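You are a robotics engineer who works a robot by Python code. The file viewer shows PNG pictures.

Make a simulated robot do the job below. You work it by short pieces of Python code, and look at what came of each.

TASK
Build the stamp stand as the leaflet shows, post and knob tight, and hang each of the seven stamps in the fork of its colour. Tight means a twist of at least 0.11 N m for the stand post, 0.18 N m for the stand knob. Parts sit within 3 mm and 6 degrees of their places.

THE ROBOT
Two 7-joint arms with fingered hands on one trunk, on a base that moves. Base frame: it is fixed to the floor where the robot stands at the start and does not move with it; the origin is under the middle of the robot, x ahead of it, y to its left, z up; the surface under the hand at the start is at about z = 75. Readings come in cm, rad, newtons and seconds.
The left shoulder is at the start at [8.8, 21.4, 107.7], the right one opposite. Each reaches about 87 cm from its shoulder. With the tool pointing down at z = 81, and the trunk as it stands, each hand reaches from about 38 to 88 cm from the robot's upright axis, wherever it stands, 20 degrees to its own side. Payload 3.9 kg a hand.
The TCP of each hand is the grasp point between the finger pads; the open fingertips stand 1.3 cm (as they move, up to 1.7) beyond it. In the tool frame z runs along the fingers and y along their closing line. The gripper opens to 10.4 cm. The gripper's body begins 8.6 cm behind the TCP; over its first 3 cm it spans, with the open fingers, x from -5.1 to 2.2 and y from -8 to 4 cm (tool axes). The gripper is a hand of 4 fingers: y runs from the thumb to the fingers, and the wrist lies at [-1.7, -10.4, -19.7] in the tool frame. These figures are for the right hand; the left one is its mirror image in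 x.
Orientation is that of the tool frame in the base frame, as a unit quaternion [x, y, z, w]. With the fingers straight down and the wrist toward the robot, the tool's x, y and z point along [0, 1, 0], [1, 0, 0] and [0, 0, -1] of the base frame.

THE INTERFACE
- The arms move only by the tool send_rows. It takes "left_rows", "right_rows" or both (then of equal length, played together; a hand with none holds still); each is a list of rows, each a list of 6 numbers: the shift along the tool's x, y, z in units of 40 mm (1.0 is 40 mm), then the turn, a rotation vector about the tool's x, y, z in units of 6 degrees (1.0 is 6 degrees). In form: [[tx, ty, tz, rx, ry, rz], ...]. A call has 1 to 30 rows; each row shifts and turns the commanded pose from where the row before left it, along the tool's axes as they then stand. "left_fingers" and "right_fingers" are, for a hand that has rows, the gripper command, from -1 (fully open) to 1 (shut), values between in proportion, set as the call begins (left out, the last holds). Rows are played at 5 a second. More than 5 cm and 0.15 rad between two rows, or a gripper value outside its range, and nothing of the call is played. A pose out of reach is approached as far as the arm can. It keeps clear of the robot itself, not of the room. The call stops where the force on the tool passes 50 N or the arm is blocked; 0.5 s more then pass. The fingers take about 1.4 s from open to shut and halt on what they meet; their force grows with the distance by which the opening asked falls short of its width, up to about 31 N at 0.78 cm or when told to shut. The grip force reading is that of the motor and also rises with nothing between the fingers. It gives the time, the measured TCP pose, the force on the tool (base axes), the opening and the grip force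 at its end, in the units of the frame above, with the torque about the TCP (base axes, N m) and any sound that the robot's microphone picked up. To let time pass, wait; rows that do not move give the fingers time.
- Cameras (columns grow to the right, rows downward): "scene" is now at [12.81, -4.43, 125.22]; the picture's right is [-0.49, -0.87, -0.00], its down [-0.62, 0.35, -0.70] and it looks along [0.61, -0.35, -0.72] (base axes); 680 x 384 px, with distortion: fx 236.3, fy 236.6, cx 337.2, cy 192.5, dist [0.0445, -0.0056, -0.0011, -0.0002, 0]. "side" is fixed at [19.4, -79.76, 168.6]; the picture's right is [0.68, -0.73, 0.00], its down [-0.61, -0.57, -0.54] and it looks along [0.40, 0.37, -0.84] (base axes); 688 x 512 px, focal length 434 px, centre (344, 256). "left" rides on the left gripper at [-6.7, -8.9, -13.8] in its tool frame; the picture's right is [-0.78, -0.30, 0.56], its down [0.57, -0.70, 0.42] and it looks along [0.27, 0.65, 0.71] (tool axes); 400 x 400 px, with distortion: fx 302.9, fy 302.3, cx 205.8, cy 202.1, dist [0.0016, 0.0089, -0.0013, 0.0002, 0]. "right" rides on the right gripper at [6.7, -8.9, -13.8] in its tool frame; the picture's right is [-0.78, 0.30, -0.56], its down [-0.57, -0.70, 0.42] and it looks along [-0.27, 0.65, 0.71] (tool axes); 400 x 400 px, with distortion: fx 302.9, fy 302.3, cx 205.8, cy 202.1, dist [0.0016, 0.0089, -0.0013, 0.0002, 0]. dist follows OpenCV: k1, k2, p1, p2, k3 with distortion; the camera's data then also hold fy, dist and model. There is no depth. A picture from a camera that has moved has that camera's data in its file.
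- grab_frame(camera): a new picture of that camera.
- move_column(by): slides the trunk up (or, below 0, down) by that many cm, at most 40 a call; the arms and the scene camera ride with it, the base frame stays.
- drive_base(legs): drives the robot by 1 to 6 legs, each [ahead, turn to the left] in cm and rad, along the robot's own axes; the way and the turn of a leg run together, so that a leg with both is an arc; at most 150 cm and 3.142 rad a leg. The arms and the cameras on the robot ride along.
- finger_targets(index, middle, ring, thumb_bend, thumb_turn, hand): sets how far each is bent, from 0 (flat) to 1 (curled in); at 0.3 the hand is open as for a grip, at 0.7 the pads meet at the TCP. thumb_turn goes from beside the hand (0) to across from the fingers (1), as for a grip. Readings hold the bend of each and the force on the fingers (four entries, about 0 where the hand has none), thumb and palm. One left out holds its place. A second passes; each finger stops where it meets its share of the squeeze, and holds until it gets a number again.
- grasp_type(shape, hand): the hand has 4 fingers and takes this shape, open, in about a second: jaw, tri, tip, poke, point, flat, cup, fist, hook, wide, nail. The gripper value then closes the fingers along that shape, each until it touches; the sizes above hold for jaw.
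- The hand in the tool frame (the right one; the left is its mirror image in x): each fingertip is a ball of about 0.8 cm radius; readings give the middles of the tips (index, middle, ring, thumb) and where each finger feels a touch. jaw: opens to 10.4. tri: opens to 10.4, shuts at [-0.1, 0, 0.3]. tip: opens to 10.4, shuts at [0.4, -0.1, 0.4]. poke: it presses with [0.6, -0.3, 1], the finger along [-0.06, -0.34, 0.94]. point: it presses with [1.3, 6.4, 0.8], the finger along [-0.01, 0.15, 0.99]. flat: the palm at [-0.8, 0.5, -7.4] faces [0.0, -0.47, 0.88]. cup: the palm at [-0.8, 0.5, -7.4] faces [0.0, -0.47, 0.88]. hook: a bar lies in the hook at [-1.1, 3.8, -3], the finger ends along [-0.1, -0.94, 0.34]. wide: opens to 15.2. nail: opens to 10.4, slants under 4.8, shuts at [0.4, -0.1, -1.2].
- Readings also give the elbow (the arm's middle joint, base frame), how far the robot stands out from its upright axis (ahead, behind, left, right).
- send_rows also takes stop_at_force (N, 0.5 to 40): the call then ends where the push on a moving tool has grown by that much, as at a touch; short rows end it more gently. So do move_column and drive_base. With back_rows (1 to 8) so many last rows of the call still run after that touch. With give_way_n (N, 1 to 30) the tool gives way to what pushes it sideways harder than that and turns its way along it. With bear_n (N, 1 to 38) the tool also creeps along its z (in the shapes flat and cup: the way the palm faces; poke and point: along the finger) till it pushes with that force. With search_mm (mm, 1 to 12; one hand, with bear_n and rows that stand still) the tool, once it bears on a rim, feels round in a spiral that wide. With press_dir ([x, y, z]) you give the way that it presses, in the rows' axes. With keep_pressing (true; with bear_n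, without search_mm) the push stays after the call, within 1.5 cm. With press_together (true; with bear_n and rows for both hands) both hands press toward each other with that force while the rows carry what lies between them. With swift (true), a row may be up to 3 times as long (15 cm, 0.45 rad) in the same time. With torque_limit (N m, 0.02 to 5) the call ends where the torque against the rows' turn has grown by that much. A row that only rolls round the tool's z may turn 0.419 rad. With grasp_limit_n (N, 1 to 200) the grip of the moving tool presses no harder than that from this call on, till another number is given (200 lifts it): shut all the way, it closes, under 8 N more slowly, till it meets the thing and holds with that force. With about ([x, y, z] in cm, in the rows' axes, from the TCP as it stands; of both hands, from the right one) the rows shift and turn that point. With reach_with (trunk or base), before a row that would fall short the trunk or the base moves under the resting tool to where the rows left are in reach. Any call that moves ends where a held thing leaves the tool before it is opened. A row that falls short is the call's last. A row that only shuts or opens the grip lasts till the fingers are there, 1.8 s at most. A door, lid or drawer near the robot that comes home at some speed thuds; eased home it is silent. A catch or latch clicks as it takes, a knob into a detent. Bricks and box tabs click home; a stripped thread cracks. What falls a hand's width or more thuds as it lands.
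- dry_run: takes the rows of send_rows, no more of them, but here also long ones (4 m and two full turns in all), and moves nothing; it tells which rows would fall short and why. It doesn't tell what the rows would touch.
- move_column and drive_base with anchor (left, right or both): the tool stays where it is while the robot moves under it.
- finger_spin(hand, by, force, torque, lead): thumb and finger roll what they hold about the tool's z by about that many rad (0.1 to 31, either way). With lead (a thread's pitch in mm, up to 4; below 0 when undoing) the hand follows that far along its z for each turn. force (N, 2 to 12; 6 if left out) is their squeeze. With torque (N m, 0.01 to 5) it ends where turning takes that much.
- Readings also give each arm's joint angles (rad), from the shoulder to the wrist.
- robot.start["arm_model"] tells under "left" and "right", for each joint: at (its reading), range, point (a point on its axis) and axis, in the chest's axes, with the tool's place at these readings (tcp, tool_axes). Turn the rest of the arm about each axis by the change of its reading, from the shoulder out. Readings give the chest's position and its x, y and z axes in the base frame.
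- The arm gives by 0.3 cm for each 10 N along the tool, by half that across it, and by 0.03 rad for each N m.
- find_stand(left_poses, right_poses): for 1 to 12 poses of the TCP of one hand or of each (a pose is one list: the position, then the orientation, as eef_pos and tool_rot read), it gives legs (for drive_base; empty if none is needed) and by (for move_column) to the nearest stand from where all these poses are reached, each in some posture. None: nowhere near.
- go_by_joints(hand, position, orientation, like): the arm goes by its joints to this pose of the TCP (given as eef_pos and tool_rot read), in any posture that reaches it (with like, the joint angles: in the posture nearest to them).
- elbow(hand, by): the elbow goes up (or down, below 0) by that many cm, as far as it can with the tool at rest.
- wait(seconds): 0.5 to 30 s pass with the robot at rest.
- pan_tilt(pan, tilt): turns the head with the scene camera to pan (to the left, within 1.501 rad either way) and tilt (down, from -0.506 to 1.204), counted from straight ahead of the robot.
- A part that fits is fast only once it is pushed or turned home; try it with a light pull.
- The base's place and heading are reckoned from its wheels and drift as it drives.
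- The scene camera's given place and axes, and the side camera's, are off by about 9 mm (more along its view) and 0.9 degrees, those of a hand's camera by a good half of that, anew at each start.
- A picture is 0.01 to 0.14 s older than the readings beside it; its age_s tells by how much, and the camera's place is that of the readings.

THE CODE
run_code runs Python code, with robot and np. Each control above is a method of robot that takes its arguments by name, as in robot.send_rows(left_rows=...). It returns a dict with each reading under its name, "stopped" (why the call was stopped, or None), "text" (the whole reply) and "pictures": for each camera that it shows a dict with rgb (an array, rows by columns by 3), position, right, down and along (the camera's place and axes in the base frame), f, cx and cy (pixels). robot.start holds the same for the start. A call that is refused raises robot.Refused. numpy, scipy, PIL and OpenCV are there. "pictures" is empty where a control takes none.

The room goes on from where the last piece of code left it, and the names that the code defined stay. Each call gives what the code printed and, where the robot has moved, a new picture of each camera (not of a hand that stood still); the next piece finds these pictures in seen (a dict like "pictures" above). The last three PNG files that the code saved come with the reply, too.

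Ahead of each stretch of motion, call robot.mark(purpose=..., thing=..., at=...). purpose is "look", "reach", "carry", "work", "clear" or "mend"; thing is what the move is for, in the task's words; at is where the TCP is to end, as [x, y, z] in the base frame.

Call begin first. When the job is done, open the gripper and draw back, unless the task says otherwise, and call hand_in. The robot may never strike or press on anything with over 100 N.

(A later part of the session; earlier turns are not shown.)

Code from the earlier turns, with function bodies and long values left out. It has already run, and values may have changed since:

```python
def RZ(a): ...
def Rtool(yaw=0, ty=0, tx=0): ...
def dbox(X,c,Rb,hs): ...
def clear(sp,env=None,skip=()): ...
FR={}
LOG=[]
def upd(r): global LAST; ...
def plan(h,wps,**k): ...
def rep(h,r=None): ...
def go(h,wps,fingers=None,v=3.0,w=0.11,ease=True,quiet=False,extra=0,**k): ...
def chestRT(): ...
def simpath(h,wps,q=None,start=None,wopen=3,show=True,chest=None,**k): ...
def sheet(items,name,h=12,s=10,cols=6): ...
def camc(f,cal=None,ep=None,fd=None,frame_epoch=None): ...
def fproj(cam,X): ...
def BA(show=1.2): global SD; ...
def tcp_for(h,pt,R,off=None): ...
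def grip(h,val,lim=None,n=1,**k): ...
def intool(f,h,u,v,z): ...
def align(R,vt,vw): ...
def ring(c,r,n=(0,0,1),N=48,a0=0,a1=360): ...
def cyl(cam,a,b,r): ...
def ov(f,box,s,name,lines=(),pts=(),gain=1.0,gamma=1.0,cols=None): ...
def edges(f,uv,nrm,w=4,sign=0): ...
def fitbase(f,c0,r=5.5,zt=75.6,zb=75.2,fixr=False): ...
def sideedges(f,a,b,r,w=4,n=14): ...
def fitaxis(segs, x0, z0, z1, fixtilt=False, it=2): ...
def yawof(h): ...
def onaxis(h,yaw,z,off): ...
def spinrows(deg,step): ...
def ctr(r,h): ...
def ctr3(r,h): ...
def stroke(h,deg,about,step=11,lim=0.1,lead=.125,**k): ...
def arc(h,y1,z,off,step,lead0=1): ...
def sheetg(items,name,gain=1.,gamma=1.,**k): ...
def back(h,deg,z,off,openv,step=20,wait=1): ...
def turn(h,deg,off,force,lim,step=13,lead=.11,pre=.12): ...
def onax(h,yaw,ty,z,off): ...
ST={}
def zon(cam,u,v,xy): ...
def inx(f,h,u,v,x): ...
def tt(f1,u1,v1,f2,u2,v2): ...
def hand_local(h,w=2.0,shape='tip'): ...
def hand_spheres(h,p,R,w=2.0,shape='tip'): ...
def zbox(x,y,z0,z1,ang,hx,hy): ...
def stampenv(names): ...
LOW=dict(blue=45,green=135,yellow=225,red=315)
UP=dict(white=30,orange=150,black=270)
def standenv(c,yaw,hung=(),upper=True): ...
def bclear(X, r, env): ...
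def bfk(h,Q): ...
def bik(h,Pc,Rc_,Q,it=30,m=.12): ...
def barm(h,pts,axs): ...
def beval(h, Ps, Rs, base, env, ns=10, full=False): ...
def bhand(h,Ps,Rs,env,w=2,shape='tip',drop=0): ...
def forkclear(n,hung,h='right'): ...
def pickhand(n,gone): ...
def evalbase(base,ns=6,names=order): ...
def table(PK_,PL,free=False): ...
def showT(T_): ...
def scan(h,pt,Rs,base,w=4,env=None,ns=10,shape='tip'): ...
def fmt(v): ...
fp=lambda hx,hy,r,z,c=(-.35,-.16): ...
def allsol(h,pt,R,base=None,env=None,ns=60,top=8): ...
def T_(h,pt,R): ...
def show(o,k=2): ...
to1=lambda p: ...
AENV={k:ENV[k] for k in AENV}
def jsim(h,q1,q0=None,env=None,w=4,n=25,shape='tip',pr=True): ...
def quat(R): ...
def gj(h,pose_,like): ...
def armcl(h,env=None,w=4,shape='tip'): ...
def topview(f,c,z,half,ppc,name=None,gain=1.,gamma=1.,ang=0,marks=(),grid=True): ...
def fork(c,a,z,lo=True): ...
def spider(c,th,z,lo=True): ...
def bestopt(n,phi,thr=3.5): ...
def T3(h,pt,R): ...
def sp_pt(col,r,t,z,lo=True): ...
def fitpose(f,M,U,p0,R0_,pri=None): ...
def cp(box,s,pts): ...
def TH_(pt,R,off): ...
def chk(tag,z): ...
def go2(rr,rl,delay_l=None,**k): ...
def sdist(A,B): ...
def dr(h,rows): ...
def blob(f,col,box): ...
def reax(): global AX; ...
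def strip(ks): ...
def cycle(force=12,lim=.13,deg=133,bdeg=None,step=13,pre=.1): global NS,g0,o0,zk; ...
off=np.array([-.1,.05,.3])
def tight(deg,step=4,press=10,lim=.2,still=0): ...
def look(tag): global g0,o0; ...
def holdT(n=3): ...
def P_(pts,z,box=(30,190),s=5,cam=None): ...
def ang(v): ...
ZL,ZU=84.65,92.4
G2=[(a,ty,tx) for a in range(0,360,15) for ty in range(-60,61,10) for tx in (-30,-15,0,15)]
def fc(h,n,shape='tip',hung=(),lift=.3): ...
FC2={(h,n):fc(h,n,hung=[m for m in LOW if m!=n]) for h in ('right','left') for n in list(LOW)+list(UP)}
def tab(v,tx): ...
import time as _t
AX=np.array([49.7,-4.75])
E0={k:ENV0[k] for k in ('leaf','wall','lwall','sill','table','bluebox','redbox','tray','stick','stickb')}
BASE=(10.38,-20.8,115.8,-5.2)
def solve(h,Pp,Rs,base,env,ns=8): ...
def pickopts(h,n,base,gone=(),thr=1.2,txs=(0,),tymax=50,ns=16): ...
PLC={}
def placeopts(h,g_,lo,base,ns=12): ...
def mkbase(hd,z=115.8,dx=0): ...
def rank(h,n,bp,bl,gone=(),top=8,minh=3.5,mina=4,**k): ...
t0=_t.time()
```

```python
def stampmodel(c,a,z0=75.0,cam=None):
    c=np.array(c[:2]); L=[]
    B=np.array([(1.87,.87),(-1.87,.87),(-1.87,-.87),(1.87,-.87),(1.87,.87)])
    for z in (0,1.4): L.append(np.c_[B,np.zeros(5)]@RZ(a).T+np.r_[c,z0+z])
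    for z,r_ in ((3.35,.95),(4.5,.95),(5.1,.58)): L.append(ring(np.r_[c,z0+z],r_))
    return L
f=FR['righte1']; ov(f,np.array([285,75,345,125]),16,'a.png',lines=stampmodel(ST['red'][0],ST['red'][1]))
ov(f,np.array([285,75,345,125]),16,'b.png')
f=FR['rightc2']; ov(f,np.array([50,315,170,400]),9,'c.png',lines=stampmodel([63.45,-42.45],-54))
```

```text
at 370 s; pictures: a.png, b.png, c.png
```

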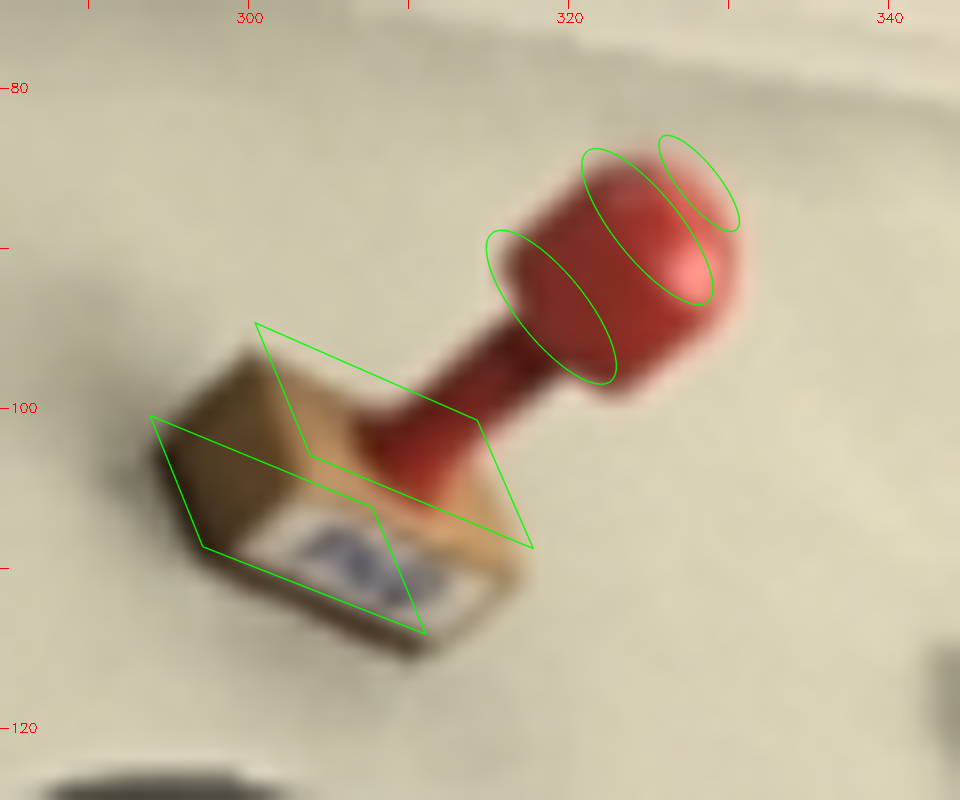

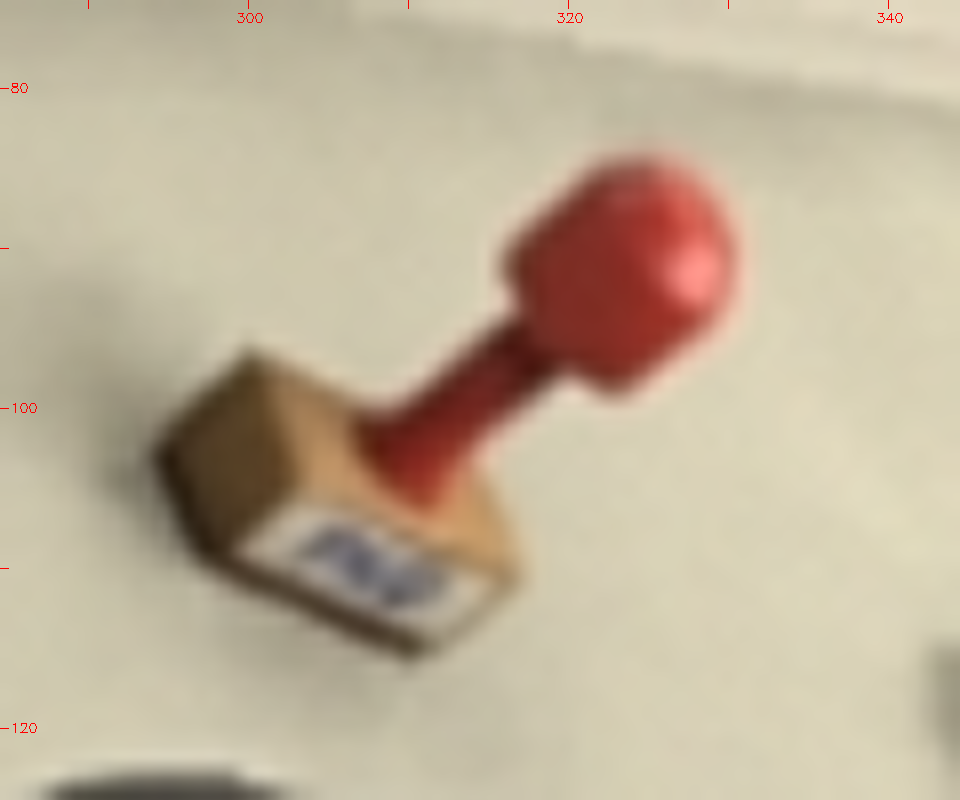

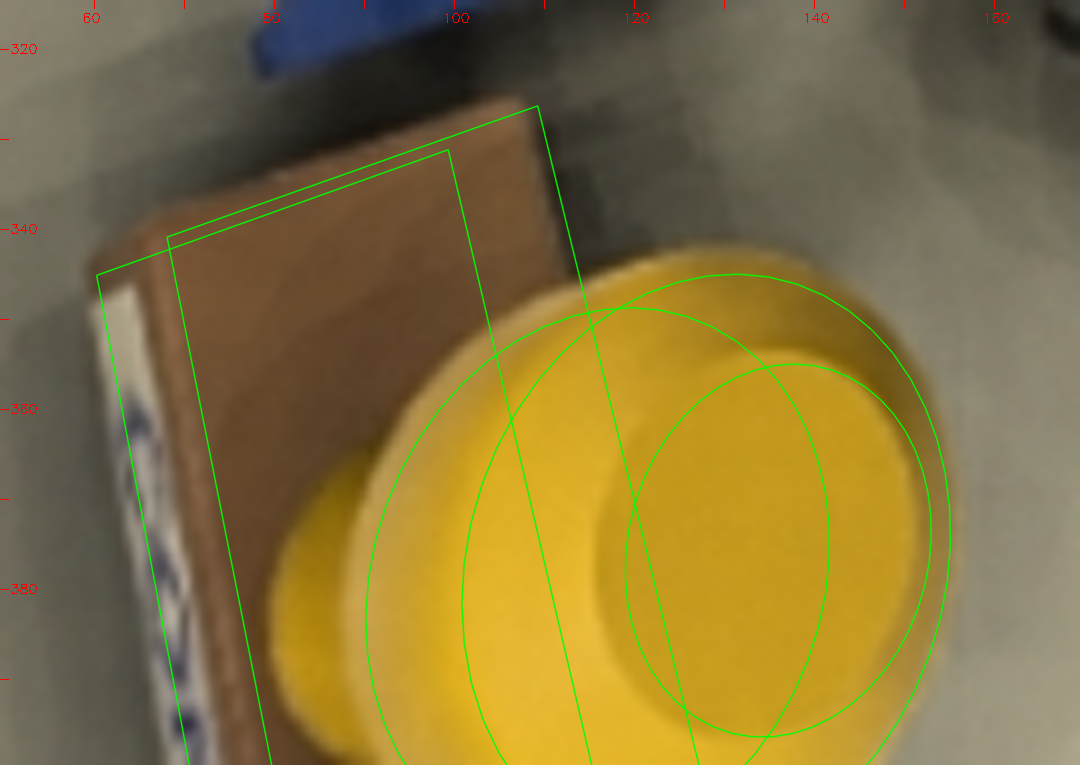

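```python
for n in list(LOW)+list(UP): FC2['right',n]=fc('right',n,'tri',hung=[m for m in list(LOW)+(list(UP) if n in UP else []) if m!=n],lift=.2)
for n in ('black',): print(n); tab(FC2['right',n],0)
for n in LOW:
    A=FC2['right',n].reshape(24,13,4)[:,:,2]; print(n,[(a*15,round(float(A[a,8]),1),round(float(A[a,9]),1)) for a in range(24) if A[a,8]>.5])
bp=bl=mkbase(10)
RES={}
for n in UP:
    RES[n]=rank('right',n,bp,bl,gone=list(LOW),top=0,mina=4,tymax=20)
    best={}
    for o in RES[n]: best.setdefault(o[3],o)
    print(n)
    for ph in sorted(best):
        o=best[ph]
        if ph%30==0: print('  th %3d %.1f'%((ph-UP[n])%360,o[0]),o[1],'pick %.0f phi %d fc %.1f hc %.1f ac %.1f | hc %.1f ac %.1f'%o[2:9],o[9].round(1),o[10].round(1))
```

```text
black
tx 0  a:   0  15  30  45  60  75  90 105 120 135 150 165 180 195 210 225 240 255 270 285 300 315 330 345
  ty -60     .   .   .   .   .   .   .   .   .   .   .   .   .   .   .   . 0.5 1.1 1.5 1.7 1.1 0.5   .   .
  ty -50     .   .   .   .   .   . 0.7   .   .   .   .   .   .   .   .   . 0.4 0.9 1.4 1.7 1.1 0.5   .   .
  ty -40     .   .   .   .   .   . 1.0   .   .   .   .   .   .   .   .   .   . 0.8 1.3 1.7 1.1 0.5   .   .
  ty -30     .   .   .   .   . 0.4 1.1 0.3   .   .   .   .   .   .   .   .   . 0.7 1.2 1.7 1.1 0.6   .   .
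  ty -20     .   .   .   .   . 0.7 1.1 0.4   .   .   .   .   .   .   .   .   . 0.7 1.1 1.6 1.1 0.5   .   .
  ty -10     .   .   .   . 0.3 1.1 1.2 0.5   .   .   .   .   .   .   .   .   . 0.6 1.1 1.2 1.1 0.5   .   .
  ty   0     .   .   .   . 0.7 1.4 1.2 0.6   .   .   .   .   .   .   .   .   . 0.6 0.6 0.7 0.8 0.3   .   .
  ty  10     .   .   .   . 0.9 1.5 1.2 0.7   .   .   .   .   .   .   .   .   .   .   .   .   .   .   .   .
  ty  20     .   .   . 0.4 0.9 1.5 1.2 0.8   .   .   .   .   .   .   .   .   .   .   .   .   .   .   .   .
  ty  30     .   .   . 0.4 1.0 1.6 1.3 0.8   .   .   .   .   .   .   .   .   .   .   .   .   .   .   .   .
  ty  40     .   .   . 0.4 1.0 1.6 1.3 0.9 0.3   .   .   .   .   .   .   .   .   .   .   .   .   .   .   .
  ty  50     .   .   . 0.4 1.0 1.6 1.5 1.0 0.4   .   .   .   .   .   .   .   .   .   .   .   .   .   .   .
  ty  60     .   .   . 0.4 1.0 1.6 1.6 1.1 0.5   .   .   .   .   .   .   .   .   .   .   .   .   .   .   .
blue [(90, 0.6, 1.6), (105, 1.2, 2.2), (120, 1.6, 1.7), (135, 1.0, 1.2)]
green [(30, 1.1, 1.3), (45, 1.6, 1.9), (60, 1.3, 2.0), (75, 0.7, 1.7)]
yellow [(60, 1.3, 2.0), (75, 1.2, 2.0)]
red [(90, 0.9, 1.9), (105, 1.8, 2.3), (120, 1.1, 1.7)]
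white
  th 330 2.8 (75, 0, 0) pick 357 phi 0 fc 1.4 hc 1.7 ac 7.6 | hc 4.6 ac 7.2 [ 1.3  2.4 -2.4  2.1 -1.1 -0.1  2.6] [ 2.1  0.8 -2.2  1.8 -0.8  0.2  2.9]
  th   0 3.0 (75, 10, 0) pick 357 phi 30 fc 1.5 hc 1.9 ac 6.9 | hc 6.9 ac 10.6 [ 0.7  2.3 -1.8  2.4  2.4  0.2 -0.4] [ 1.6  0.7 -1.5  1.7  2.2 -0.8 -0.5]
  th  30 3.5 (75, 0, 0) pick 357 phi 60 fc 1.4 hc 1.7 ac 7.6 | hc 6.5 ac 10.4 [ 1.3  2.4 -2.4  2.1 -1.1 -0.1  2.6] [ 1.7  0.5 -1.7  1.3 -0.6  1.   1.7]
  th  60 4.0 (75, 0, 0) pick 357 phi 90 fc 1.4 hc 1.7 ac 7.6 | hc 9.4 ac 10.6 [ 1.3  2.4 -2.4  2.1 -1.1 -0.1  2.6] [ 1.7  0.3 -1.7  1.1 -0.6  1.3  1.3]
  th  90 4.4 (75, 0, 0) pick 357 phi 120 fc 1.4 hc 1.7 ac 7.6 | hc 13.2 ac 11.4 [ 1.3  2.4 -2.4  2.1 -1.1 -0.1  2.6] [ 1.8  0.2 -1.8  1.  -0.6  1.6  0.9]
  th 120 4.5 (75, 10, 0) pick 357 phi 150 fc 1.5 hc 1.9 ac 6.9 | hc 12.0 ac 13.8 [ 0.7  2.3 -1.8  2.4  2.4  0.2 -0.4] [ 1.8  0.1 -1.4  1.4  2.2 -1.9 -2. ]
  th 150 4.7 (75, 10, 0) pick 357 phi 180 fc 1.5 hc 1.9 ac 6.9 | hc 8.7 ac 14.7 [ 0.7  2.3 -1.8  2.4  2.4  0.2 -0.4] [ 2.1  0.1 -1.7  1.6  2.3 -1.7 -2.5]
  th 180 4.5 (75, 0, 0) pick 357 phi 210 fc 1.4 hc 1.7 ac 7.0 | hc 5.4 ac 14.6 [ 1.   2.3 -2.   2.3 -2.7  0.2 -1.8] [ 1.8  0.2 -1.6  1.5 -1.4  1.9 -0.1]
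  th 210 4.1 (75, 0, 0) pick 357 phi 240 fc 1.4 hc 1.7 ac 7.0 | hc 3.6 ac 13.9 [ 1.   2.3 -2.   2.3 -2.7  0.2 -1.8] [ 1.8  0.4 -1.6  1.8 -1.7  1.8 -0.5]
orange
  th 210 3.5 (75, 10, 0) pick 175 phi 0 fc 1.5 hc 1.9 ac 7.7 | hc 4.6 ac 6.4 [ 1.6  1.4 -2.4  1.4 -1.   1.4  0.2] [ 2.   0.8 -2.2  1.8 -0.2  0.3  2.3]
  th 240 3.0 (75, 10, 0) pick 175 phi 30 fc 1.5 hc 1.9 ac 7.7 | hc 6.9 ac 8.9 [ 1.6  1.4 -2.4  1.4 -1.   1.4  0.2] [ 2.   0.6 -2.2  1.6 -0.   0.7  1.8]
  th 270 2.7 (75, 10, 0) pick 175 phi 60 fc 1.5 hc 1.9 ac 7.7 | hc 8.8 ac 11.2 [ 1.6  1.4 -2.4  1.4 -1.   1.4  0.2] [ 1.8  0.4 -1.9  1.2 -0.4  1.2  1.7]
  th 300 2.7 (75, 0, 0) pick 175 phi 90 fc 1.4 hc 1.9 ac 7.6 | hc 9.4 ac 10.8 [ 1.3  1.5 -2.1  1.3 -1.   1.5  0. ] [ 1.7  0.3 -1.8  1.1 -0.5  1.3  1.3]
  th 330 2.5 (75, 0, 0) pick 175 phi 120 fc 1.4 hc 1.9 ac 7.6 | hc 13.2 ac 12.8 [ 1.5  1.5 -2.4  1.3 -0.9  1.4 -0. ] [ 1.9  0.2 -1.9  1.1 -0.4  1.5  0.8]
  th   0 2.4 (75, 0, 0) pick 175 phi 150 fc 1.4 hc 1.9 ac 7.6 | hc 11.8 ac 15.9 [ 1.5  1.5 -2.4  1.3 -0.9  1.4 -0. ] [ 2.1  0.1 -2.   1.2 -0.4  1.6  0.4]
  th  30 2.3 (75, 10, 0) pick 175 phi 180 fc 1.5 hc 1.9 ac 7.7 | hc 8.7 ac 16.5 [ 1.6  1.4 -2.4  1.4 -1.   1.4  0.2] [ 2.   0.1 -1.8  1.3 -1.   1.8  0.3]
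  th  60 2.3 (75, 10, 0) pick 175 phi 210 fc 1.5 hc 1.9 ac 7.1 | hc 5.6 ac 14.0 [ 1.2  1.5 -1.9  1.3 -1.2  1.5  0.2] [ 1.9  0.2 -1.6  1.6 -1.4  1.8  0.1]
  th  90 2.4 (75, 0, 0) pick 175 phi 240 fc 1.4 hc 1.9 ac 7.6 | hc 3.6 ac 13.9 [ 1.3  1.5 -2.1  1.3 -1.   1.5  0. ] [ 2.   0.4 -1.7  1.8 -1.5  1.7 -0.5]
black
  th  90 2.3 (75, 0, 0) pick 66 phi 0 fc 1.4 hc 2.6 ac 5.8 | hc 4.6 ac 4.3 [ 1.5  1.7 -2.4  1.7 -0.   0.6  1. ] [ 2.2  0.7 -2.3  2.1  0.7 -0.1  1.5]
  th 120 2.0 (75, 10, 0) pick 66 phi 30 fc 1.5 hc 3.2 ac 7.1 | hc 6.9 ac 8.9 [ 1.5  1.6 -2.4  1.5  0.   0.8  1.2] [ 2.   0.6 -2.2  1.6 -0.   0.7  1.8]
  th 150 2.1 (75, 0, 0) pick 66 phi 60 fc 1.4 hc 2.6 ac 4.7 | hc 6.5 ac 13.0 [ 1.4  1.8 -2.   1.8  2.6 -0.6 -1.5] [ 1.8  0.5 -1.6  1.6  2.4 -0.9 -1.1]
  th 180 2.1 (285, -20, 0) pick 276 phi 90 fc 1.6 hc 3.0 ac 6.0 | hc 14.4 ac 15.5 [ 1.7  1.2 -2.4  1.5 -1.5  1.3 -1.1] [ 2.1  0.2 -1.7  1.5 -1.7  1.4 -1.6]
  th 210 2.4 (285, -20, 0) pick 276 phi 120 fc 1.6 hc 3.0 ac 6.0 | hc 13.7 ac 11.8 [ 1.7  1.2 -2.4  1.5 -1.5  1.3 -1.1] [ 1.8  0.4 -1.5  1.9 -2.1  1.4 -1.9]
  th 240 2.5 (75, 0, 0) pick 246 phi 150 fc 1.4 hc 3.2 ac 7.3 | hc 11.8 ac 13.4 [ 1.7  1.2 -2.4  1.6 -1.5  1.3 -0.5] [ 1.9  0.1 -1.8  1.1 -0.7  1.7  0.5]
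  th 270 2.3 (75, 0, 0) pick 246 phi 180 fc 1.4 hc 3.2 ac 7.3 | hc 8.5 ac 16.1 [ 1.7  1.2 -2.4  1.6 -1.5  1.3 -0.5] [ 2.   0.1 -1.8  1.3 -0.9  1.7  0.2]
  th 300 2.0 (75, 0, 0) pick 246 phi 210 fc 1.4 hc 3.2 ac 7.3 | hc 5.4 ac 16.6 [ 1.7  1.2 -2.4  1.6 -1.5  1.3 -0.5] [ 2.1  0.2 -1.8  1.5 -1.1  1.7 -0.2]
  th 330 1.8 (75, 0, 0) pick 246 phi 240 fc 1.4 hc 3.2 ac 7.3 | hc 3.6 ac 13.9 [ 1.4  1.4 -2.   1.6 -1.7  1.5 -0.5] [ 1.8  0.4 -1.6  1.8 -1.7  1.8 -0.5]
  th   0 2.3 (285, -10, 0) pick 96 phi 270 fc 1.2 hc 3.1 ac 6.3 | hc 4.6 ac 11.2 [ 1.5  1.7 -2.1  1.7  2.7 -0.8 -2.1] [ 1.9  0.6 -1.7  1.7  2.6 -1.3 -2.2]
  th  60 2.4 (285, -20, 0) pick 276 phi 330 fc 1.6 hc 3.0 ac 6.0 | hc 4.9 ac 14.0 [ 1.7  1.2 -2.4  1.5 -1.5  1.3 -1.1] [ 1.9  0.2 -2.   1.  -0.7  1.9 -0.4]
at 370 s; pictures: none, as the robot has not moved
```

```python
def dcyl(X,c,z0,z1,r):
    a=np.linalg.norm(X[...,:2]-np.array(c[:2]),axis=-1)-r; b=np.abs(X[...,2]-(z0+z1)/2)-(z1-z0)/2
    return np.hypot(np.maximum(a,0),np.maximum(b,0))+np.minimum(np.maximum(a,b),0)
def standcl(S,tl,tu,hung=(),skip=None,ax=None):
    ax=AX if ax is None else ax; X=S[:,:3]; r=S[:,3]; out=[]
    out+=[((dcyl(X,ax,92,95.3,1.42)-r).min(),'knob'),((dcyl(X,ax,75,92,.88)-r).min(),'tube'),((dcyl(X,ax,84.3,85.9,1.3)-r).min(),'hub'),((dcyl(X,ax,75,76.3,5.6)-r).min(),'base')]
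    for n,a in list(LOW.items())+list(UP.items()):
        lo=n in LOW; a=a+(tl if lo else tu); z=ZL if lo else ZU; r1=6.95 if lo else 5.95; d=RZ(a)[:2,0]
        if n!=skip:
            m=ax+d*(r1-1.5); out.append(((dbox(X,*zbox(m[0],m[1],z-.4,z+.1,a,1.5,1.05))-r).min(),'f'+n)); m=ax+d*2; out.append(((dbox(X,*zbox(m[0],m[1],z-.4,z,a,2,.6))-r).min(),'a'+n))
        if n in hung:
            m=ax+d*(r1-1.78); out.append(((dcyl(X,m,z-2,z+1.75,1.0)-r).min(),'s'+n)); out.append(((dbox(X,*zbox(m[0],m[1],z-3.4,z-1.95,a,.87,1.87))-r).min(),'b'+n))
    return min(out)
def seatpt(n,th,r=None,dz=0):
    lo=n in LOW; a=(LOW if lo else UP)[n]+th; r=(5.15 if lo else 4.15) if r is None else r
    return np.r_[AX+r*RZ(a)[:2,0],(ZL if lo else ZU)+dz]
def evalplace(n,a,ty,th,base,hung=(),du=-6,tx=0,qref=None):
    lo=n in LOW; tl=th; tu=th+du; t_=tl if lo else tu; phi=(LOW if lo else UP)[n]+t_; R=Rtool(phi+a,ty,tx); rs=5.15 if lo else 4.15
    cs=[];ce=[]
    for r_,w_ in ((rs,1.2),(rs,2.8),(rs+1.5,1.2),(rs+3.2,1.2)):
        S=hand_spheres('right',T3('right',seatpt(n,t_,r_,1.05),R)[0],R,w_,'tri'); cs.append(standcl(S,tl,tu,hung,n)); ce.append(clear(S,E0))
    P=np.array([T3('right',seatpt(n,t_,r_,1.05),R)[0] for r_ in (rs,rs+3.5)])
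    cl,Q=beval('right',P,np.array([R,R]),base,AENV,24,full=True); cl[Q[...,1]<-.08]=-99
    ok=cl[0]>2
    q=None
    if ok.any() and (cl[1]>2).any():
        Qs=Q[0][ok]; i=np.linalg.norm(Qs-qref,axis=1).argmin() if qref is not None else cl[0][ok].argmax(); q=Qs[i]; ac=cl[0][ok][i]
    print('  %s a %d ty %d th %d phi %d yaw %d: stand %.1f %s env %.1f %s'%(n,a,ty,th,phi%360,(phi+a)%360,*min(cs),*min(ce)),'arm %.1f'%ac if q is not None else 'NO IK',q.round(2) if q is not None else '')
b10=mkbase(10)
for th in (155,162,170,180):
    for a in (60,70): evalplace('yellow',a,22,th,b10,qref=np.array([1.6,.3,-2.1,1,0,1.1,1.9]))
for th in (135,145,155,162):
    for a in (120,130): evalplace('blue',a,22,th,b10,qref=np.array([1.9,.1,-1.8,1.7,-1.8,1.6,0]))
for th in (60,70,80):
    evalplace('green',45,22,th,b10,qref=np.array([1.8,0,-1.8,1.3,-1.3,1.8,.5])); evalplace('red',105,22,th,b10,qref=np.array([1.5,.1,-1.8,.7,-.4,1.3,1.7]))
```

```text
yellow a 60 ty 22 th 155 phi 20 yaw 80: stand 1.6 fblack env 2.3 leaf arm 3.5 [ 1.44  0.71 -1.75  1.48 -0.72  0.59  2.52]
  yellow a 70 ty 22 th 155 phi 20 yaw 90: stand 1.1 fblack env 1.8 leaf arm 5.7 [ 1.68  0.6  -2.08  1.47 -0.13  0.61  2.02]
  yellow a 60 ty 22 th 162 phi 27 yaw 87: stand 1.6 fblack env 2.4 leaf arm 5.0 [ 1.68  0.61 -2.08  1.5  -0.14  0.56  2.07]
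  yellow a 70 ty 22 th 162 phi 27 yaw 97: stand 1.1 fblack env 2.5 leaf arm 6.2 [ 1.73  0.52 -2.16  1.4  -0.    0.71  1.87]
  yellow a 60 ty 22 th 170 phi 35 yaw 95: stand 1.6 fblack env 2.9 leaf arm 6.1 [ 1.55  0.57 -1.89  1.35 -0.41  0.75  2.15]
  yellow a 70 ty 22 th 170 phi 35 yaw 105: stand 1.1 fblack env 3.4 leaf arm 6.6 [ 1.53  0.49 -1.87  1.21 -0.42  0.92  2.03]
  yellow a 60 ty 22 th 180 phi 45 yaw 105: stand 1.6 fblack env 3.9 leaf arm 6.4 [ 1.65  0.46 -2.03  1.26 -0.19  0.86  1.92]
  yellow a 70 ty 22 th 180 phi 45 yaw 115: stand 1.1 fblack env 4.9 leaf arm 6.8 [ 1.73  0.34 -2.17  1.15 -0.02  1.    1.72]
  blue a 120 ty 22 th 135 phi 180 yaw 300: stand 1.5 fwhite env 5.9 leaf arm 8.2 [ 1.83  0.06 -1.72  1.64 -1.76  1.72  0.14]
  blue a 130 ty 22 th 135 phi 180 yaw 310: stand 1.2 hub env 5.8 leaf arm 6.9 [ 1.85  0.1  -1.72  1.74 -1.85  1.67  0.05]
  blue a 120 ty 22 th 145 phi 190 yaw 310: stand 1.5 fwhite env 4.9 leaf arm 6.8 [ 1.91  0.11 -1.77  1.77 -1.8   1.61  0.08]
  blue a 130 ty 22 th 145 phi 190 yaw 320: stand 1.2 hub env 4.4 leaf arm 6.2 [ 2.06  0.11 -1.85  1.85 -1.79  1.42  0.03]
  blue a 120 ty 22 th 155 phi 200 yaw 320: stand 1.5 fwhite env 3.6 leaf arm 6.3 [ 1.86  0.2  -1.75  1.9  -1.95  1.6  -0.02]
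  blue a 130 ty 22 th 155 phi 200 yaw 330: stand 1.2 hub env 3.1 leaf arm 6.1 [ 1.91  0.25 -1.78  1.98 -2.02  1.5  -0.09]
  blue a 120 ty 22 th 162 phi 207 yaw 327: stand 1.5 fwhite env 2.6 leaf arm 6.2 [ 1.87  0.26 -1.77  1.98 -2.03  1.54 -0.08]
  blue a 130 ty 22 th 162 phi 207 yaw 337: stand 1.2 hub env 2.2 leaf arm 6.3 [ 1.96  0.29 -1.83  2.05 -2.08  1.4  -0.14]
  green a 45 ty 22 th 60 phi 195 yaw 240: stand 1.6 forange env 6.2 leaf arm 9.1 [ 1.75 -0.04 -1.79  1.15 -1.19  1.83  0.67]
  red a 105 ty 22 th 60 phi 15 yaw 120: stand 1.5 fwhite env 4.5 leaf arm 7.0 [ 1.52  0.4  -1.85  1.02 -0.45  1.19  1.83]
  green a 45 ty 22 th 70 phi 205 yaw 250: stand 1.6 forange env 5.1 leaf arm 10.4 [ 1.8  -0.01 -1.82  1.26 -1.25  1.78  0.58]
  red a 105 ty 22 th 70 phi 25 yaw 130: stand 1.5 fwhite env 6.5 leaf arm 6.0 [ 1.52  0.27 -1.86  0.86 -0.46  1.35  1.71]
  green a 45 ty 22 th 80 phi 215 yaw 260: stand 1.6 forange env 3.5 leaf arm 10.5 [ 1.8   0.03 -1.79  1.37 -1.37  1.78  0.5 ]
  red a 105 ty 22 th 80 phi 35 yaw 140: stand 1.5 fwhite env 8.5 leaf NO IK
at 370 s; pictures: none, as the robot has not moved
```

```python
robot.mark(purpose='work',thing='stand (turn its red fork to the hand)',at=[49.7,-4.5,95.1])
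rows=[[0,0,-.2/4,0,0,0],[0,0,-.2/4,0,0,0],[0,0,0,0,0,.3],[0,0,0,0,0,.5],[0,0,0,0,0,.5],[0,0,0,0,0,.4],[0]*6]
r=upd(robot.send_rows(right_rows=[[float(x) for x in a] for a in rows],about=[float(x) for x in off],torque_limit=.1)); rep('right')
look('u0')
ov(FR['rightu0'],np.array([30,190,240,400]),5,'a.png',gamma=.8,lines=spider(AX,70,ZL)+spider(AX,64,ZU,False))
```

```text
right t 371.6 pos [49.71 -4.45 94.78] z [0.001, 0.01, -1.0] yaw 3.2 F [1.4, -0.8, 5.4] T [0.02, -0.1, 0.3] w 1.86 gf 25.7 stop None
   tips [[0.78, 1.46, 0.43], [-1.08, 1.59, 0.31], [-3.04, -0.47, -6.33], [-0.1, -1.99, 0.15]] ff [16.3, 14.5, 0.0, 0.0, 23.8, 0.1] q [1.977, 0.251, -1.548, 1.7, -1.895, 1.312, -1.326] chest [10.33, -20.75, 116.23]
  or [-0.1  0.6] gr [0.2 0.2] [49.72 -4.76]
at 372 s; pictures: scene, right, side, a.png
```

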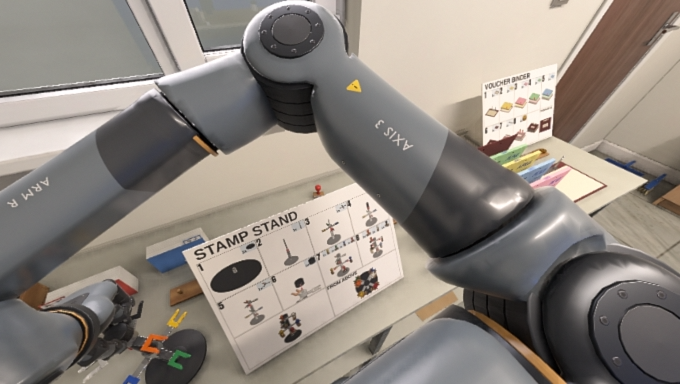

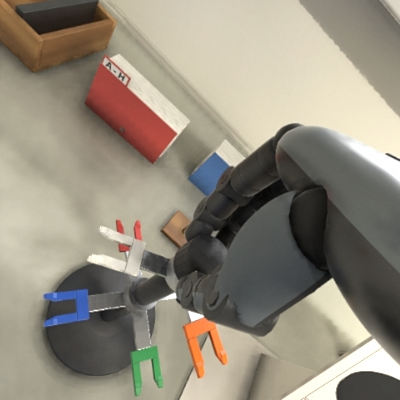

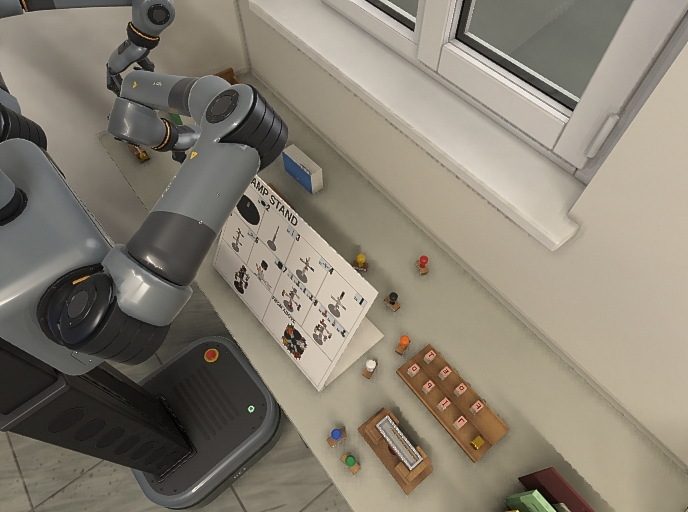

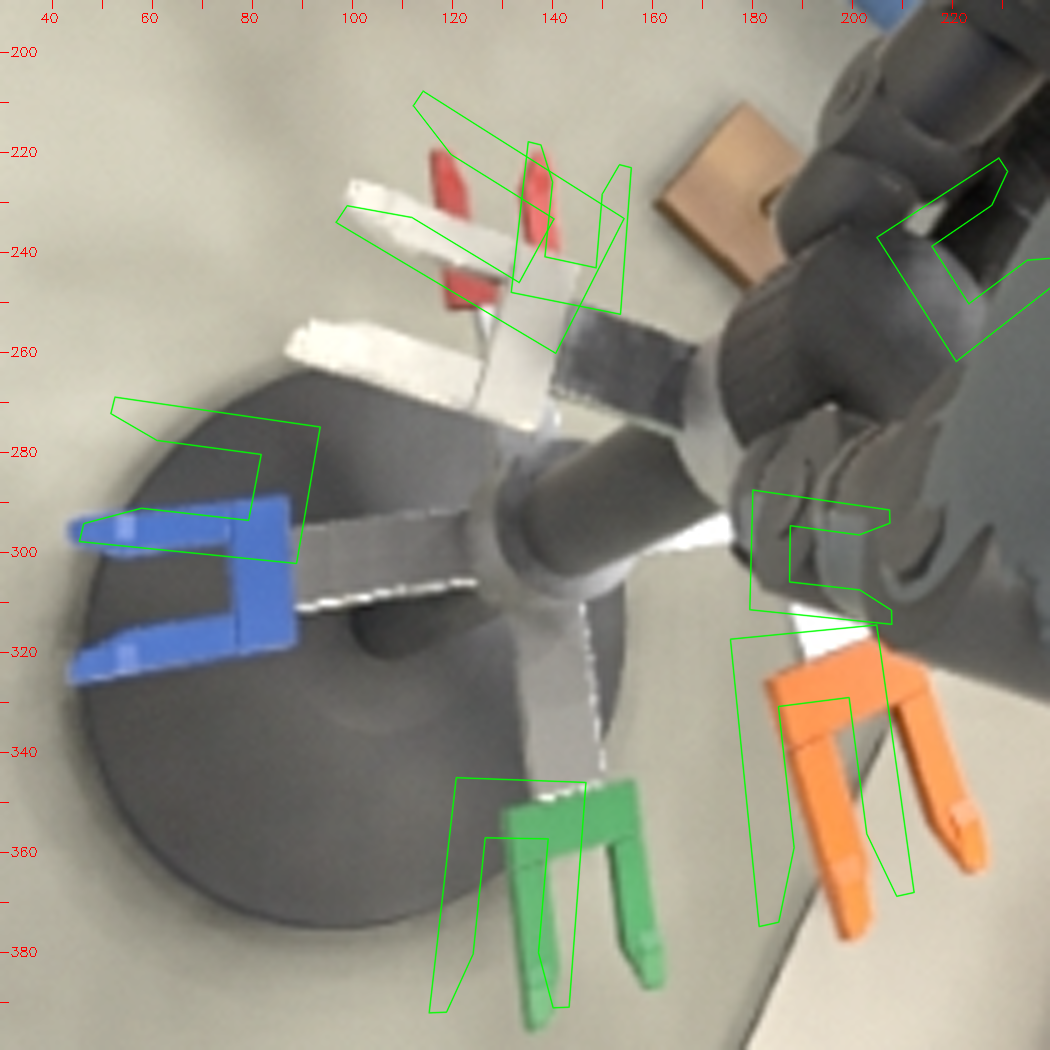

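```python
print(LOG[-1]['text'][-700:])
print([ (r_['time'],k,v) for r_ in LOG for k,v in r_.items() if 'sound' in k or 'hear' in k][-5:])
r=upd(robot.send_rows(right_rows=[[0,0,-.12/4,0,0,0],[0,0,-.12/4,0,0,0],[0.]*6,[0.]*6])); rep('right')
look('u1')
```

```text
0.6, 1.0]
right_finger forces: [16.3, 14.5, 0.0, 0.0, 23.8, 0.1]
right_fingertips: [[0.78, 1.46, 0.43], [-1.08, 1.59, 0.31], [-3.04, -0.47, -6.33], [-0.1, -1.99, 0.15]]
right_touch: [[0.45, 1.1, 0.42], [-0.83, 1.21, 0.36], -, [-0.12, -1.49, 0.22]]
right_joint angles: [1.977, 0.251, -1.548, 1.7, -1.895, 1.312, -1.326]
right_elbow: [44.1, -37.79, 128.4]
right joints allow a turn about the tool's z of: [0.873, -1.222]
trunk travel left (down, up): [-61.4, 32.6]
robot x, y, heading: [10.74, -20.83, -0.088]
stands out: [52.8, 24.0, 55.4, 29.0]
chest position: [10.33, -20.75, 116.23]
chest axes: [[0.9959, -0.0908, 0.0], [0.0908, 0.9959, 0.0001], [0.0, -0.0001, 1.0]]
head pan, tilt: [-0.517, 0.798]
[]
right t 372.4 pos [49.73 -4.45 94.8 ] z [-0.0, 0.006, -1.0] yaw 3.4 F [0.0, -0.9, 2.3] T [0.0, -0.07, 0.27] w 1.86 gf 26.4 stop None
   tips [[0.78, 1.46, 0.43], [-1.08, 1.59, 0.31], [-3.04, -0.47, -6.33], [-0.1, -1.99, 0.15]] ff [15.6, 13.8, 0.0, 0.0, 23.9, 0.0] q [1.977, 0.251, -1.548, 1.698, -1.894, 1.312, -1.332] chest [10.33, -20.73, 116.23]
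  or [ 0.  -0.1] gr [-0.1 -0.1] [49.72 -4.76]
at 372 s; pictures: scene, side
```

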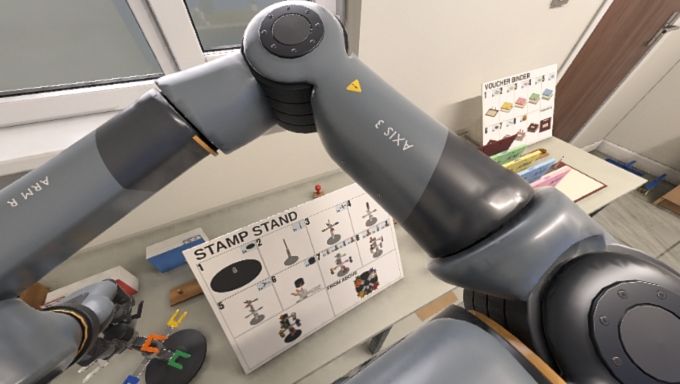

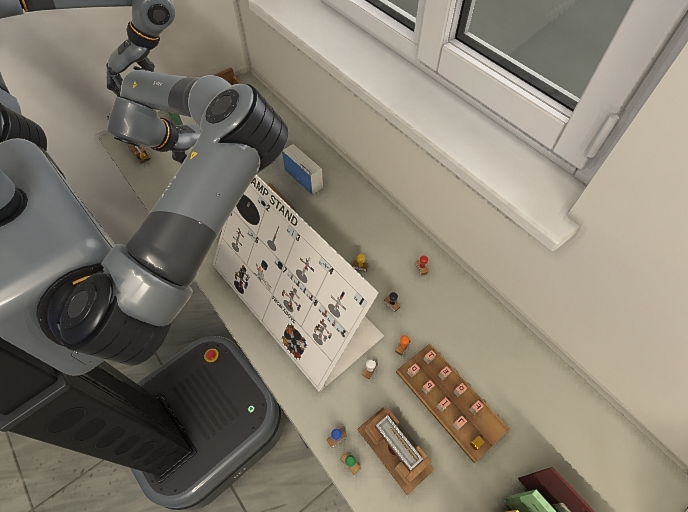

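```python
r=upd(robot.send_rows(right_rows=[[0,0,-.13/4,0,0,0]]*4+[[0.]*6]*2)); rep('right')
look('u2')
ov(FR['rightu2'],np.array([30,190,240,400]),5,'a.png',gamma=.8,lines=spider(AX,70,ZL)+spider(AX,64,ZU,False))
```

```text
right t 373.7 pos [49.94 -4.4  94.67] z [-0.0, 0.006, -1.0] yaw 3.2 F [-0.7, -0.7, -8.4] T [0.01, -0.12, 0.07] w 1.75 gf 26.3 stop None
   tips [[0.8, 1.63, 0.38], [-1.05, 1.52, 0.31], [-3.04, -0.47, -6.33], [0.45, -1.97, 0.17]] ff [13.0, 12.6, 0.1, 0.1, 23.2, 0.0] q [1.979, 0.253, -1.545, 1.698, -1.888, 1.316, -1.332] chest [10.44, -20.75, 116.17]
  or [-6.1  7.4] gr [-7.   8.2] [49.82 -4.54]
at 374 s; pictures: scene, side, a.png
```

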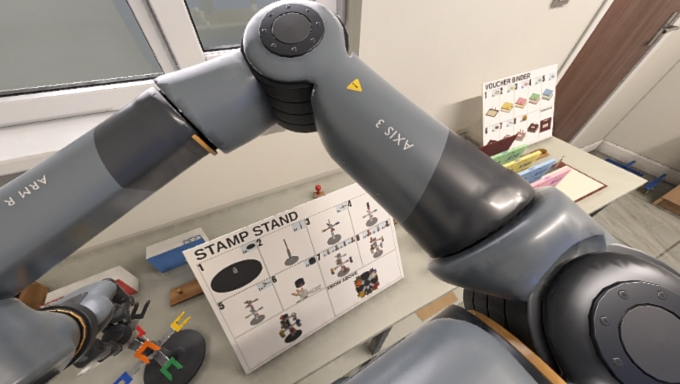

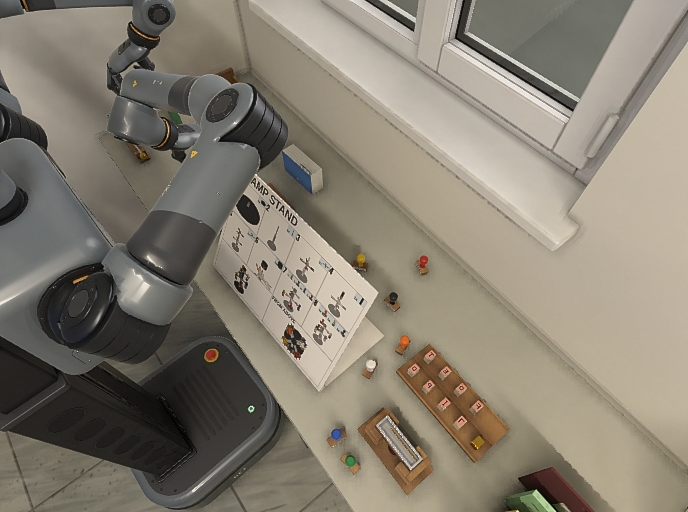

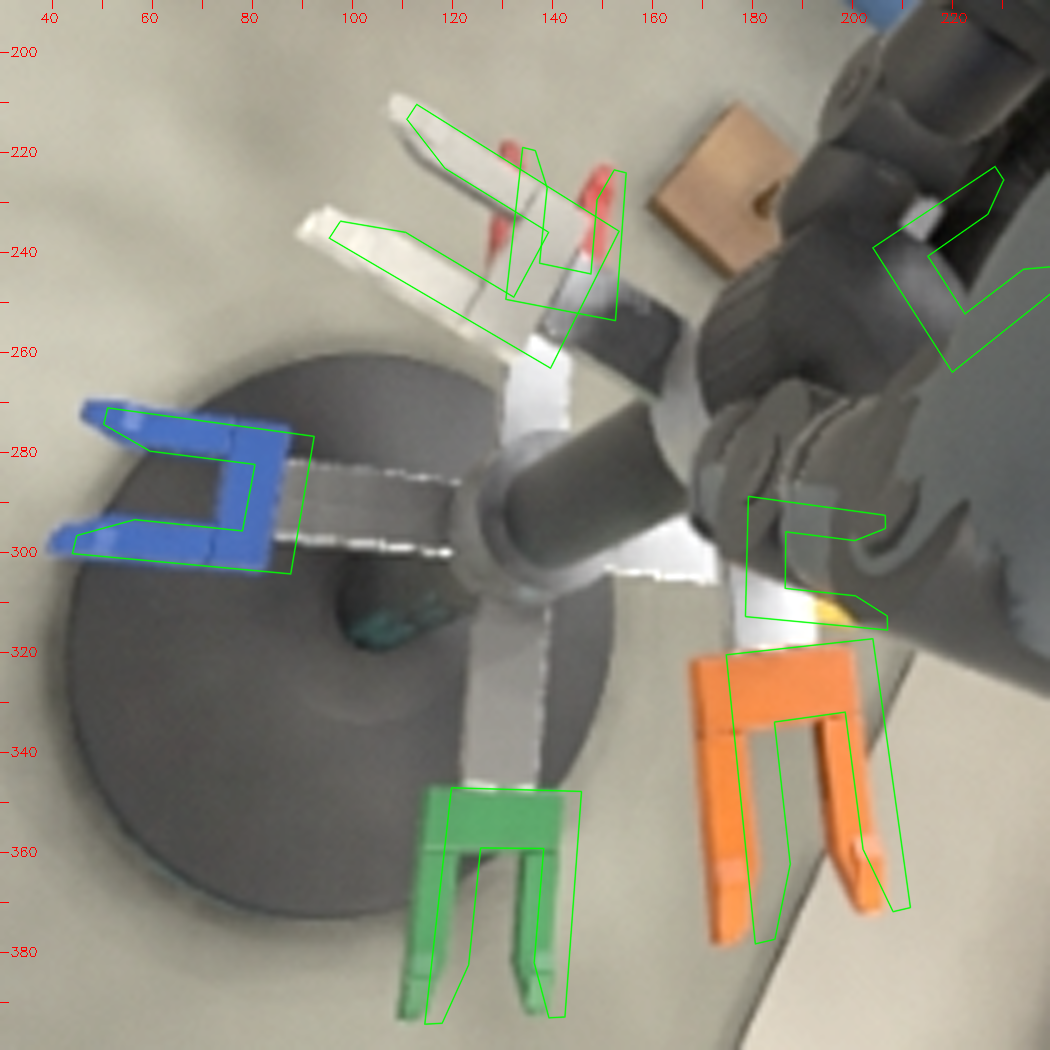

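```python
r=upd(robot.send_rows(right_rows=[[0,0,.13/4,0,0,0]]*3+[[0.]*6])); rep('right')
robot.mark(purpose='clear',thing='stand knob',at=[52,-6,101])
r=grip('right',0.2,200,n=3)
look('u3')
print(fitbase('rightu3',AX,zt=75.6,zb=75.1))
ov(FR['rightu3'],np.array([30,190,240,400]),5,'a.png',gamma=.8,lines=spider(AX,71,ZL)+spider(AX,65,ZU,False))
```

```text
right t 375.1 pos [49.87 -4.52 94.8 ] z [0.001, 0.007, -1.0] yaw 2.9 F [1.0, 0.6, 0.0] T [0.01, -0.1, -0.02] w 1.82 gf 19.1 stop None
   tips [[0.8, 1.63, 0.38], [-1.06, 1.63, 0.27], [-3.04, -0.47, -6.33], [0.24, -2.02, 0.32]] ff [7.9, 10.8, 0.1, 0.1, 17.3, 0.0] q [1.977, 0.25, -1.546, 1.693, -1.89, 1.318, -1.328] chest [10.46, -20.7, 116.21]
right t 376.9 pos [49.79 -4.43 94.8 ] z [-0.004, 0.004, -1.0] yaw 2.9 F [0.3, 0.2, -0.4] T [0.0, -0.02, -0.03] w 4.26 gf 0.1 stop None
   tips [[0.91, 2.84, 0.46], [-1.07, 2.87, 0.32], [-3.01, -0.66, -5.4], [0.0, -3.02, 0.25]] ff [0.2, 0.1, 0.0, 0.1, 0.1, 0.0] q [1.977, 0.248, -1.545, 1.693, -1.887, 1.318, -1.328] chest [10.43, -20.72, 116.2]
  or [-0.2  0.2] gr [-0.4  0.1] [49.82 -4.5 ]
(array([49.8 , -4.57]), np.float64(5.610367360850995), np.int64(60), np.float64(0.016664505716829314))
at 377 s; pictures: scene, right, side, a.png
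```

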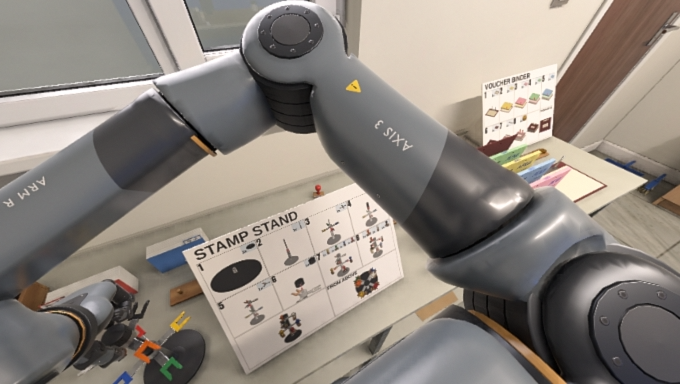

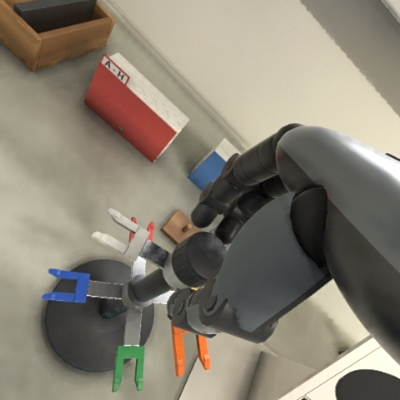

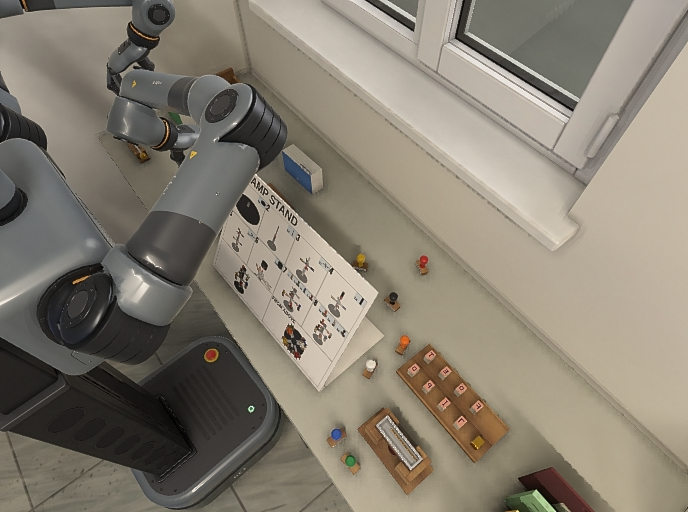

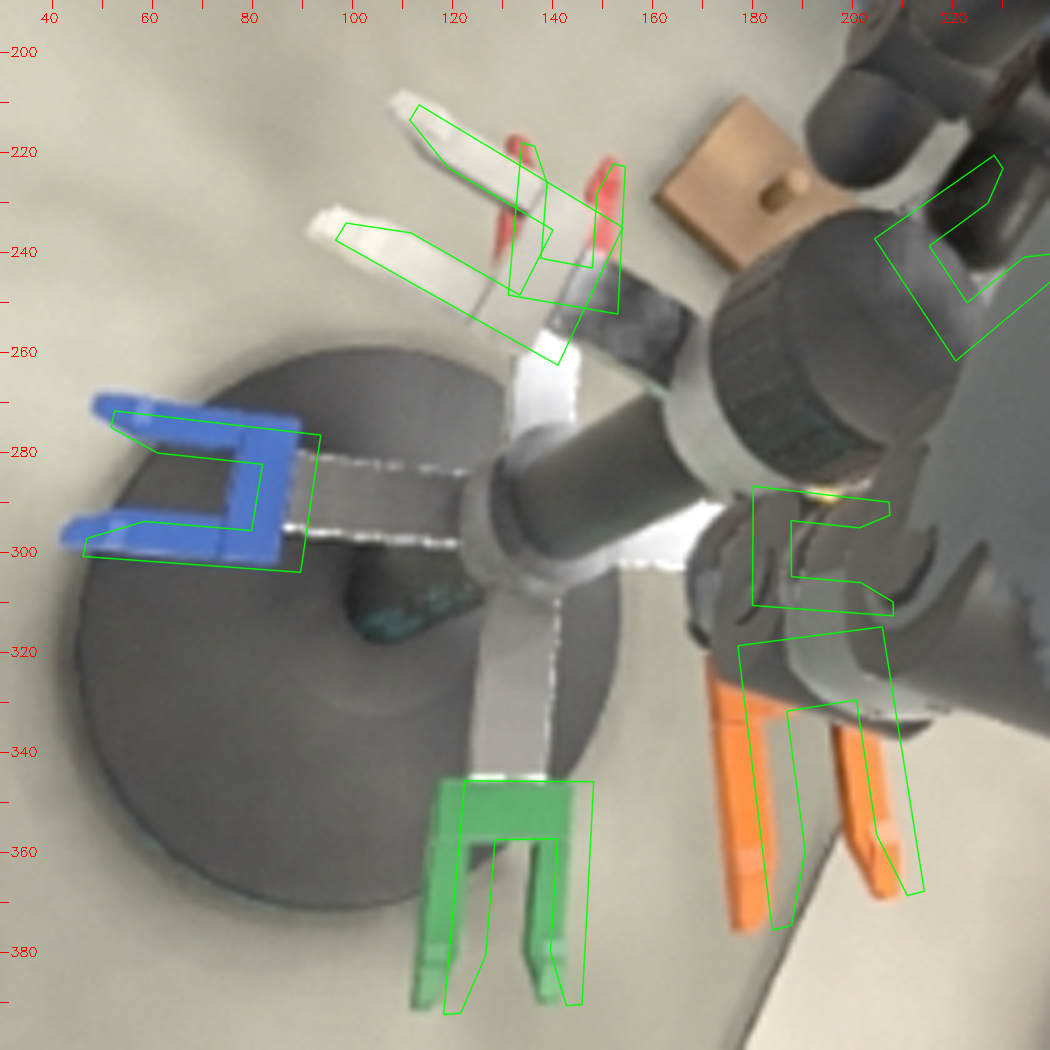

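```python
AX=np.array([49.8,-4.53]); THL=71.; THU=64.
ov(FR['sceneu3'],np.array([320,270,500,384]),6,'a.png',gamma=.8)
ov(FR['sideu3'],np.array([100,280,360,512]),4,'b.png',gamma=.7)
ov(FR['leftf0'],np.array([0,0,400,200]),3,'c.png',gamma=.7)
print([ (r_['time'],r_['robot x, y, heading']) for r_ in LOG if 'robot x, y, heading' in r_][0::12])
```

```text
Traceback (most recent call last):
  File "code160", line 3, in <module>
    ov(FR['sideu3'],np.array([100,280,360,512]),4,'b.png',gamma=.7)
       ~~^^^^^^^^^^
KeyError: 'sideu3'
at 377 s; pictures: a.png
```

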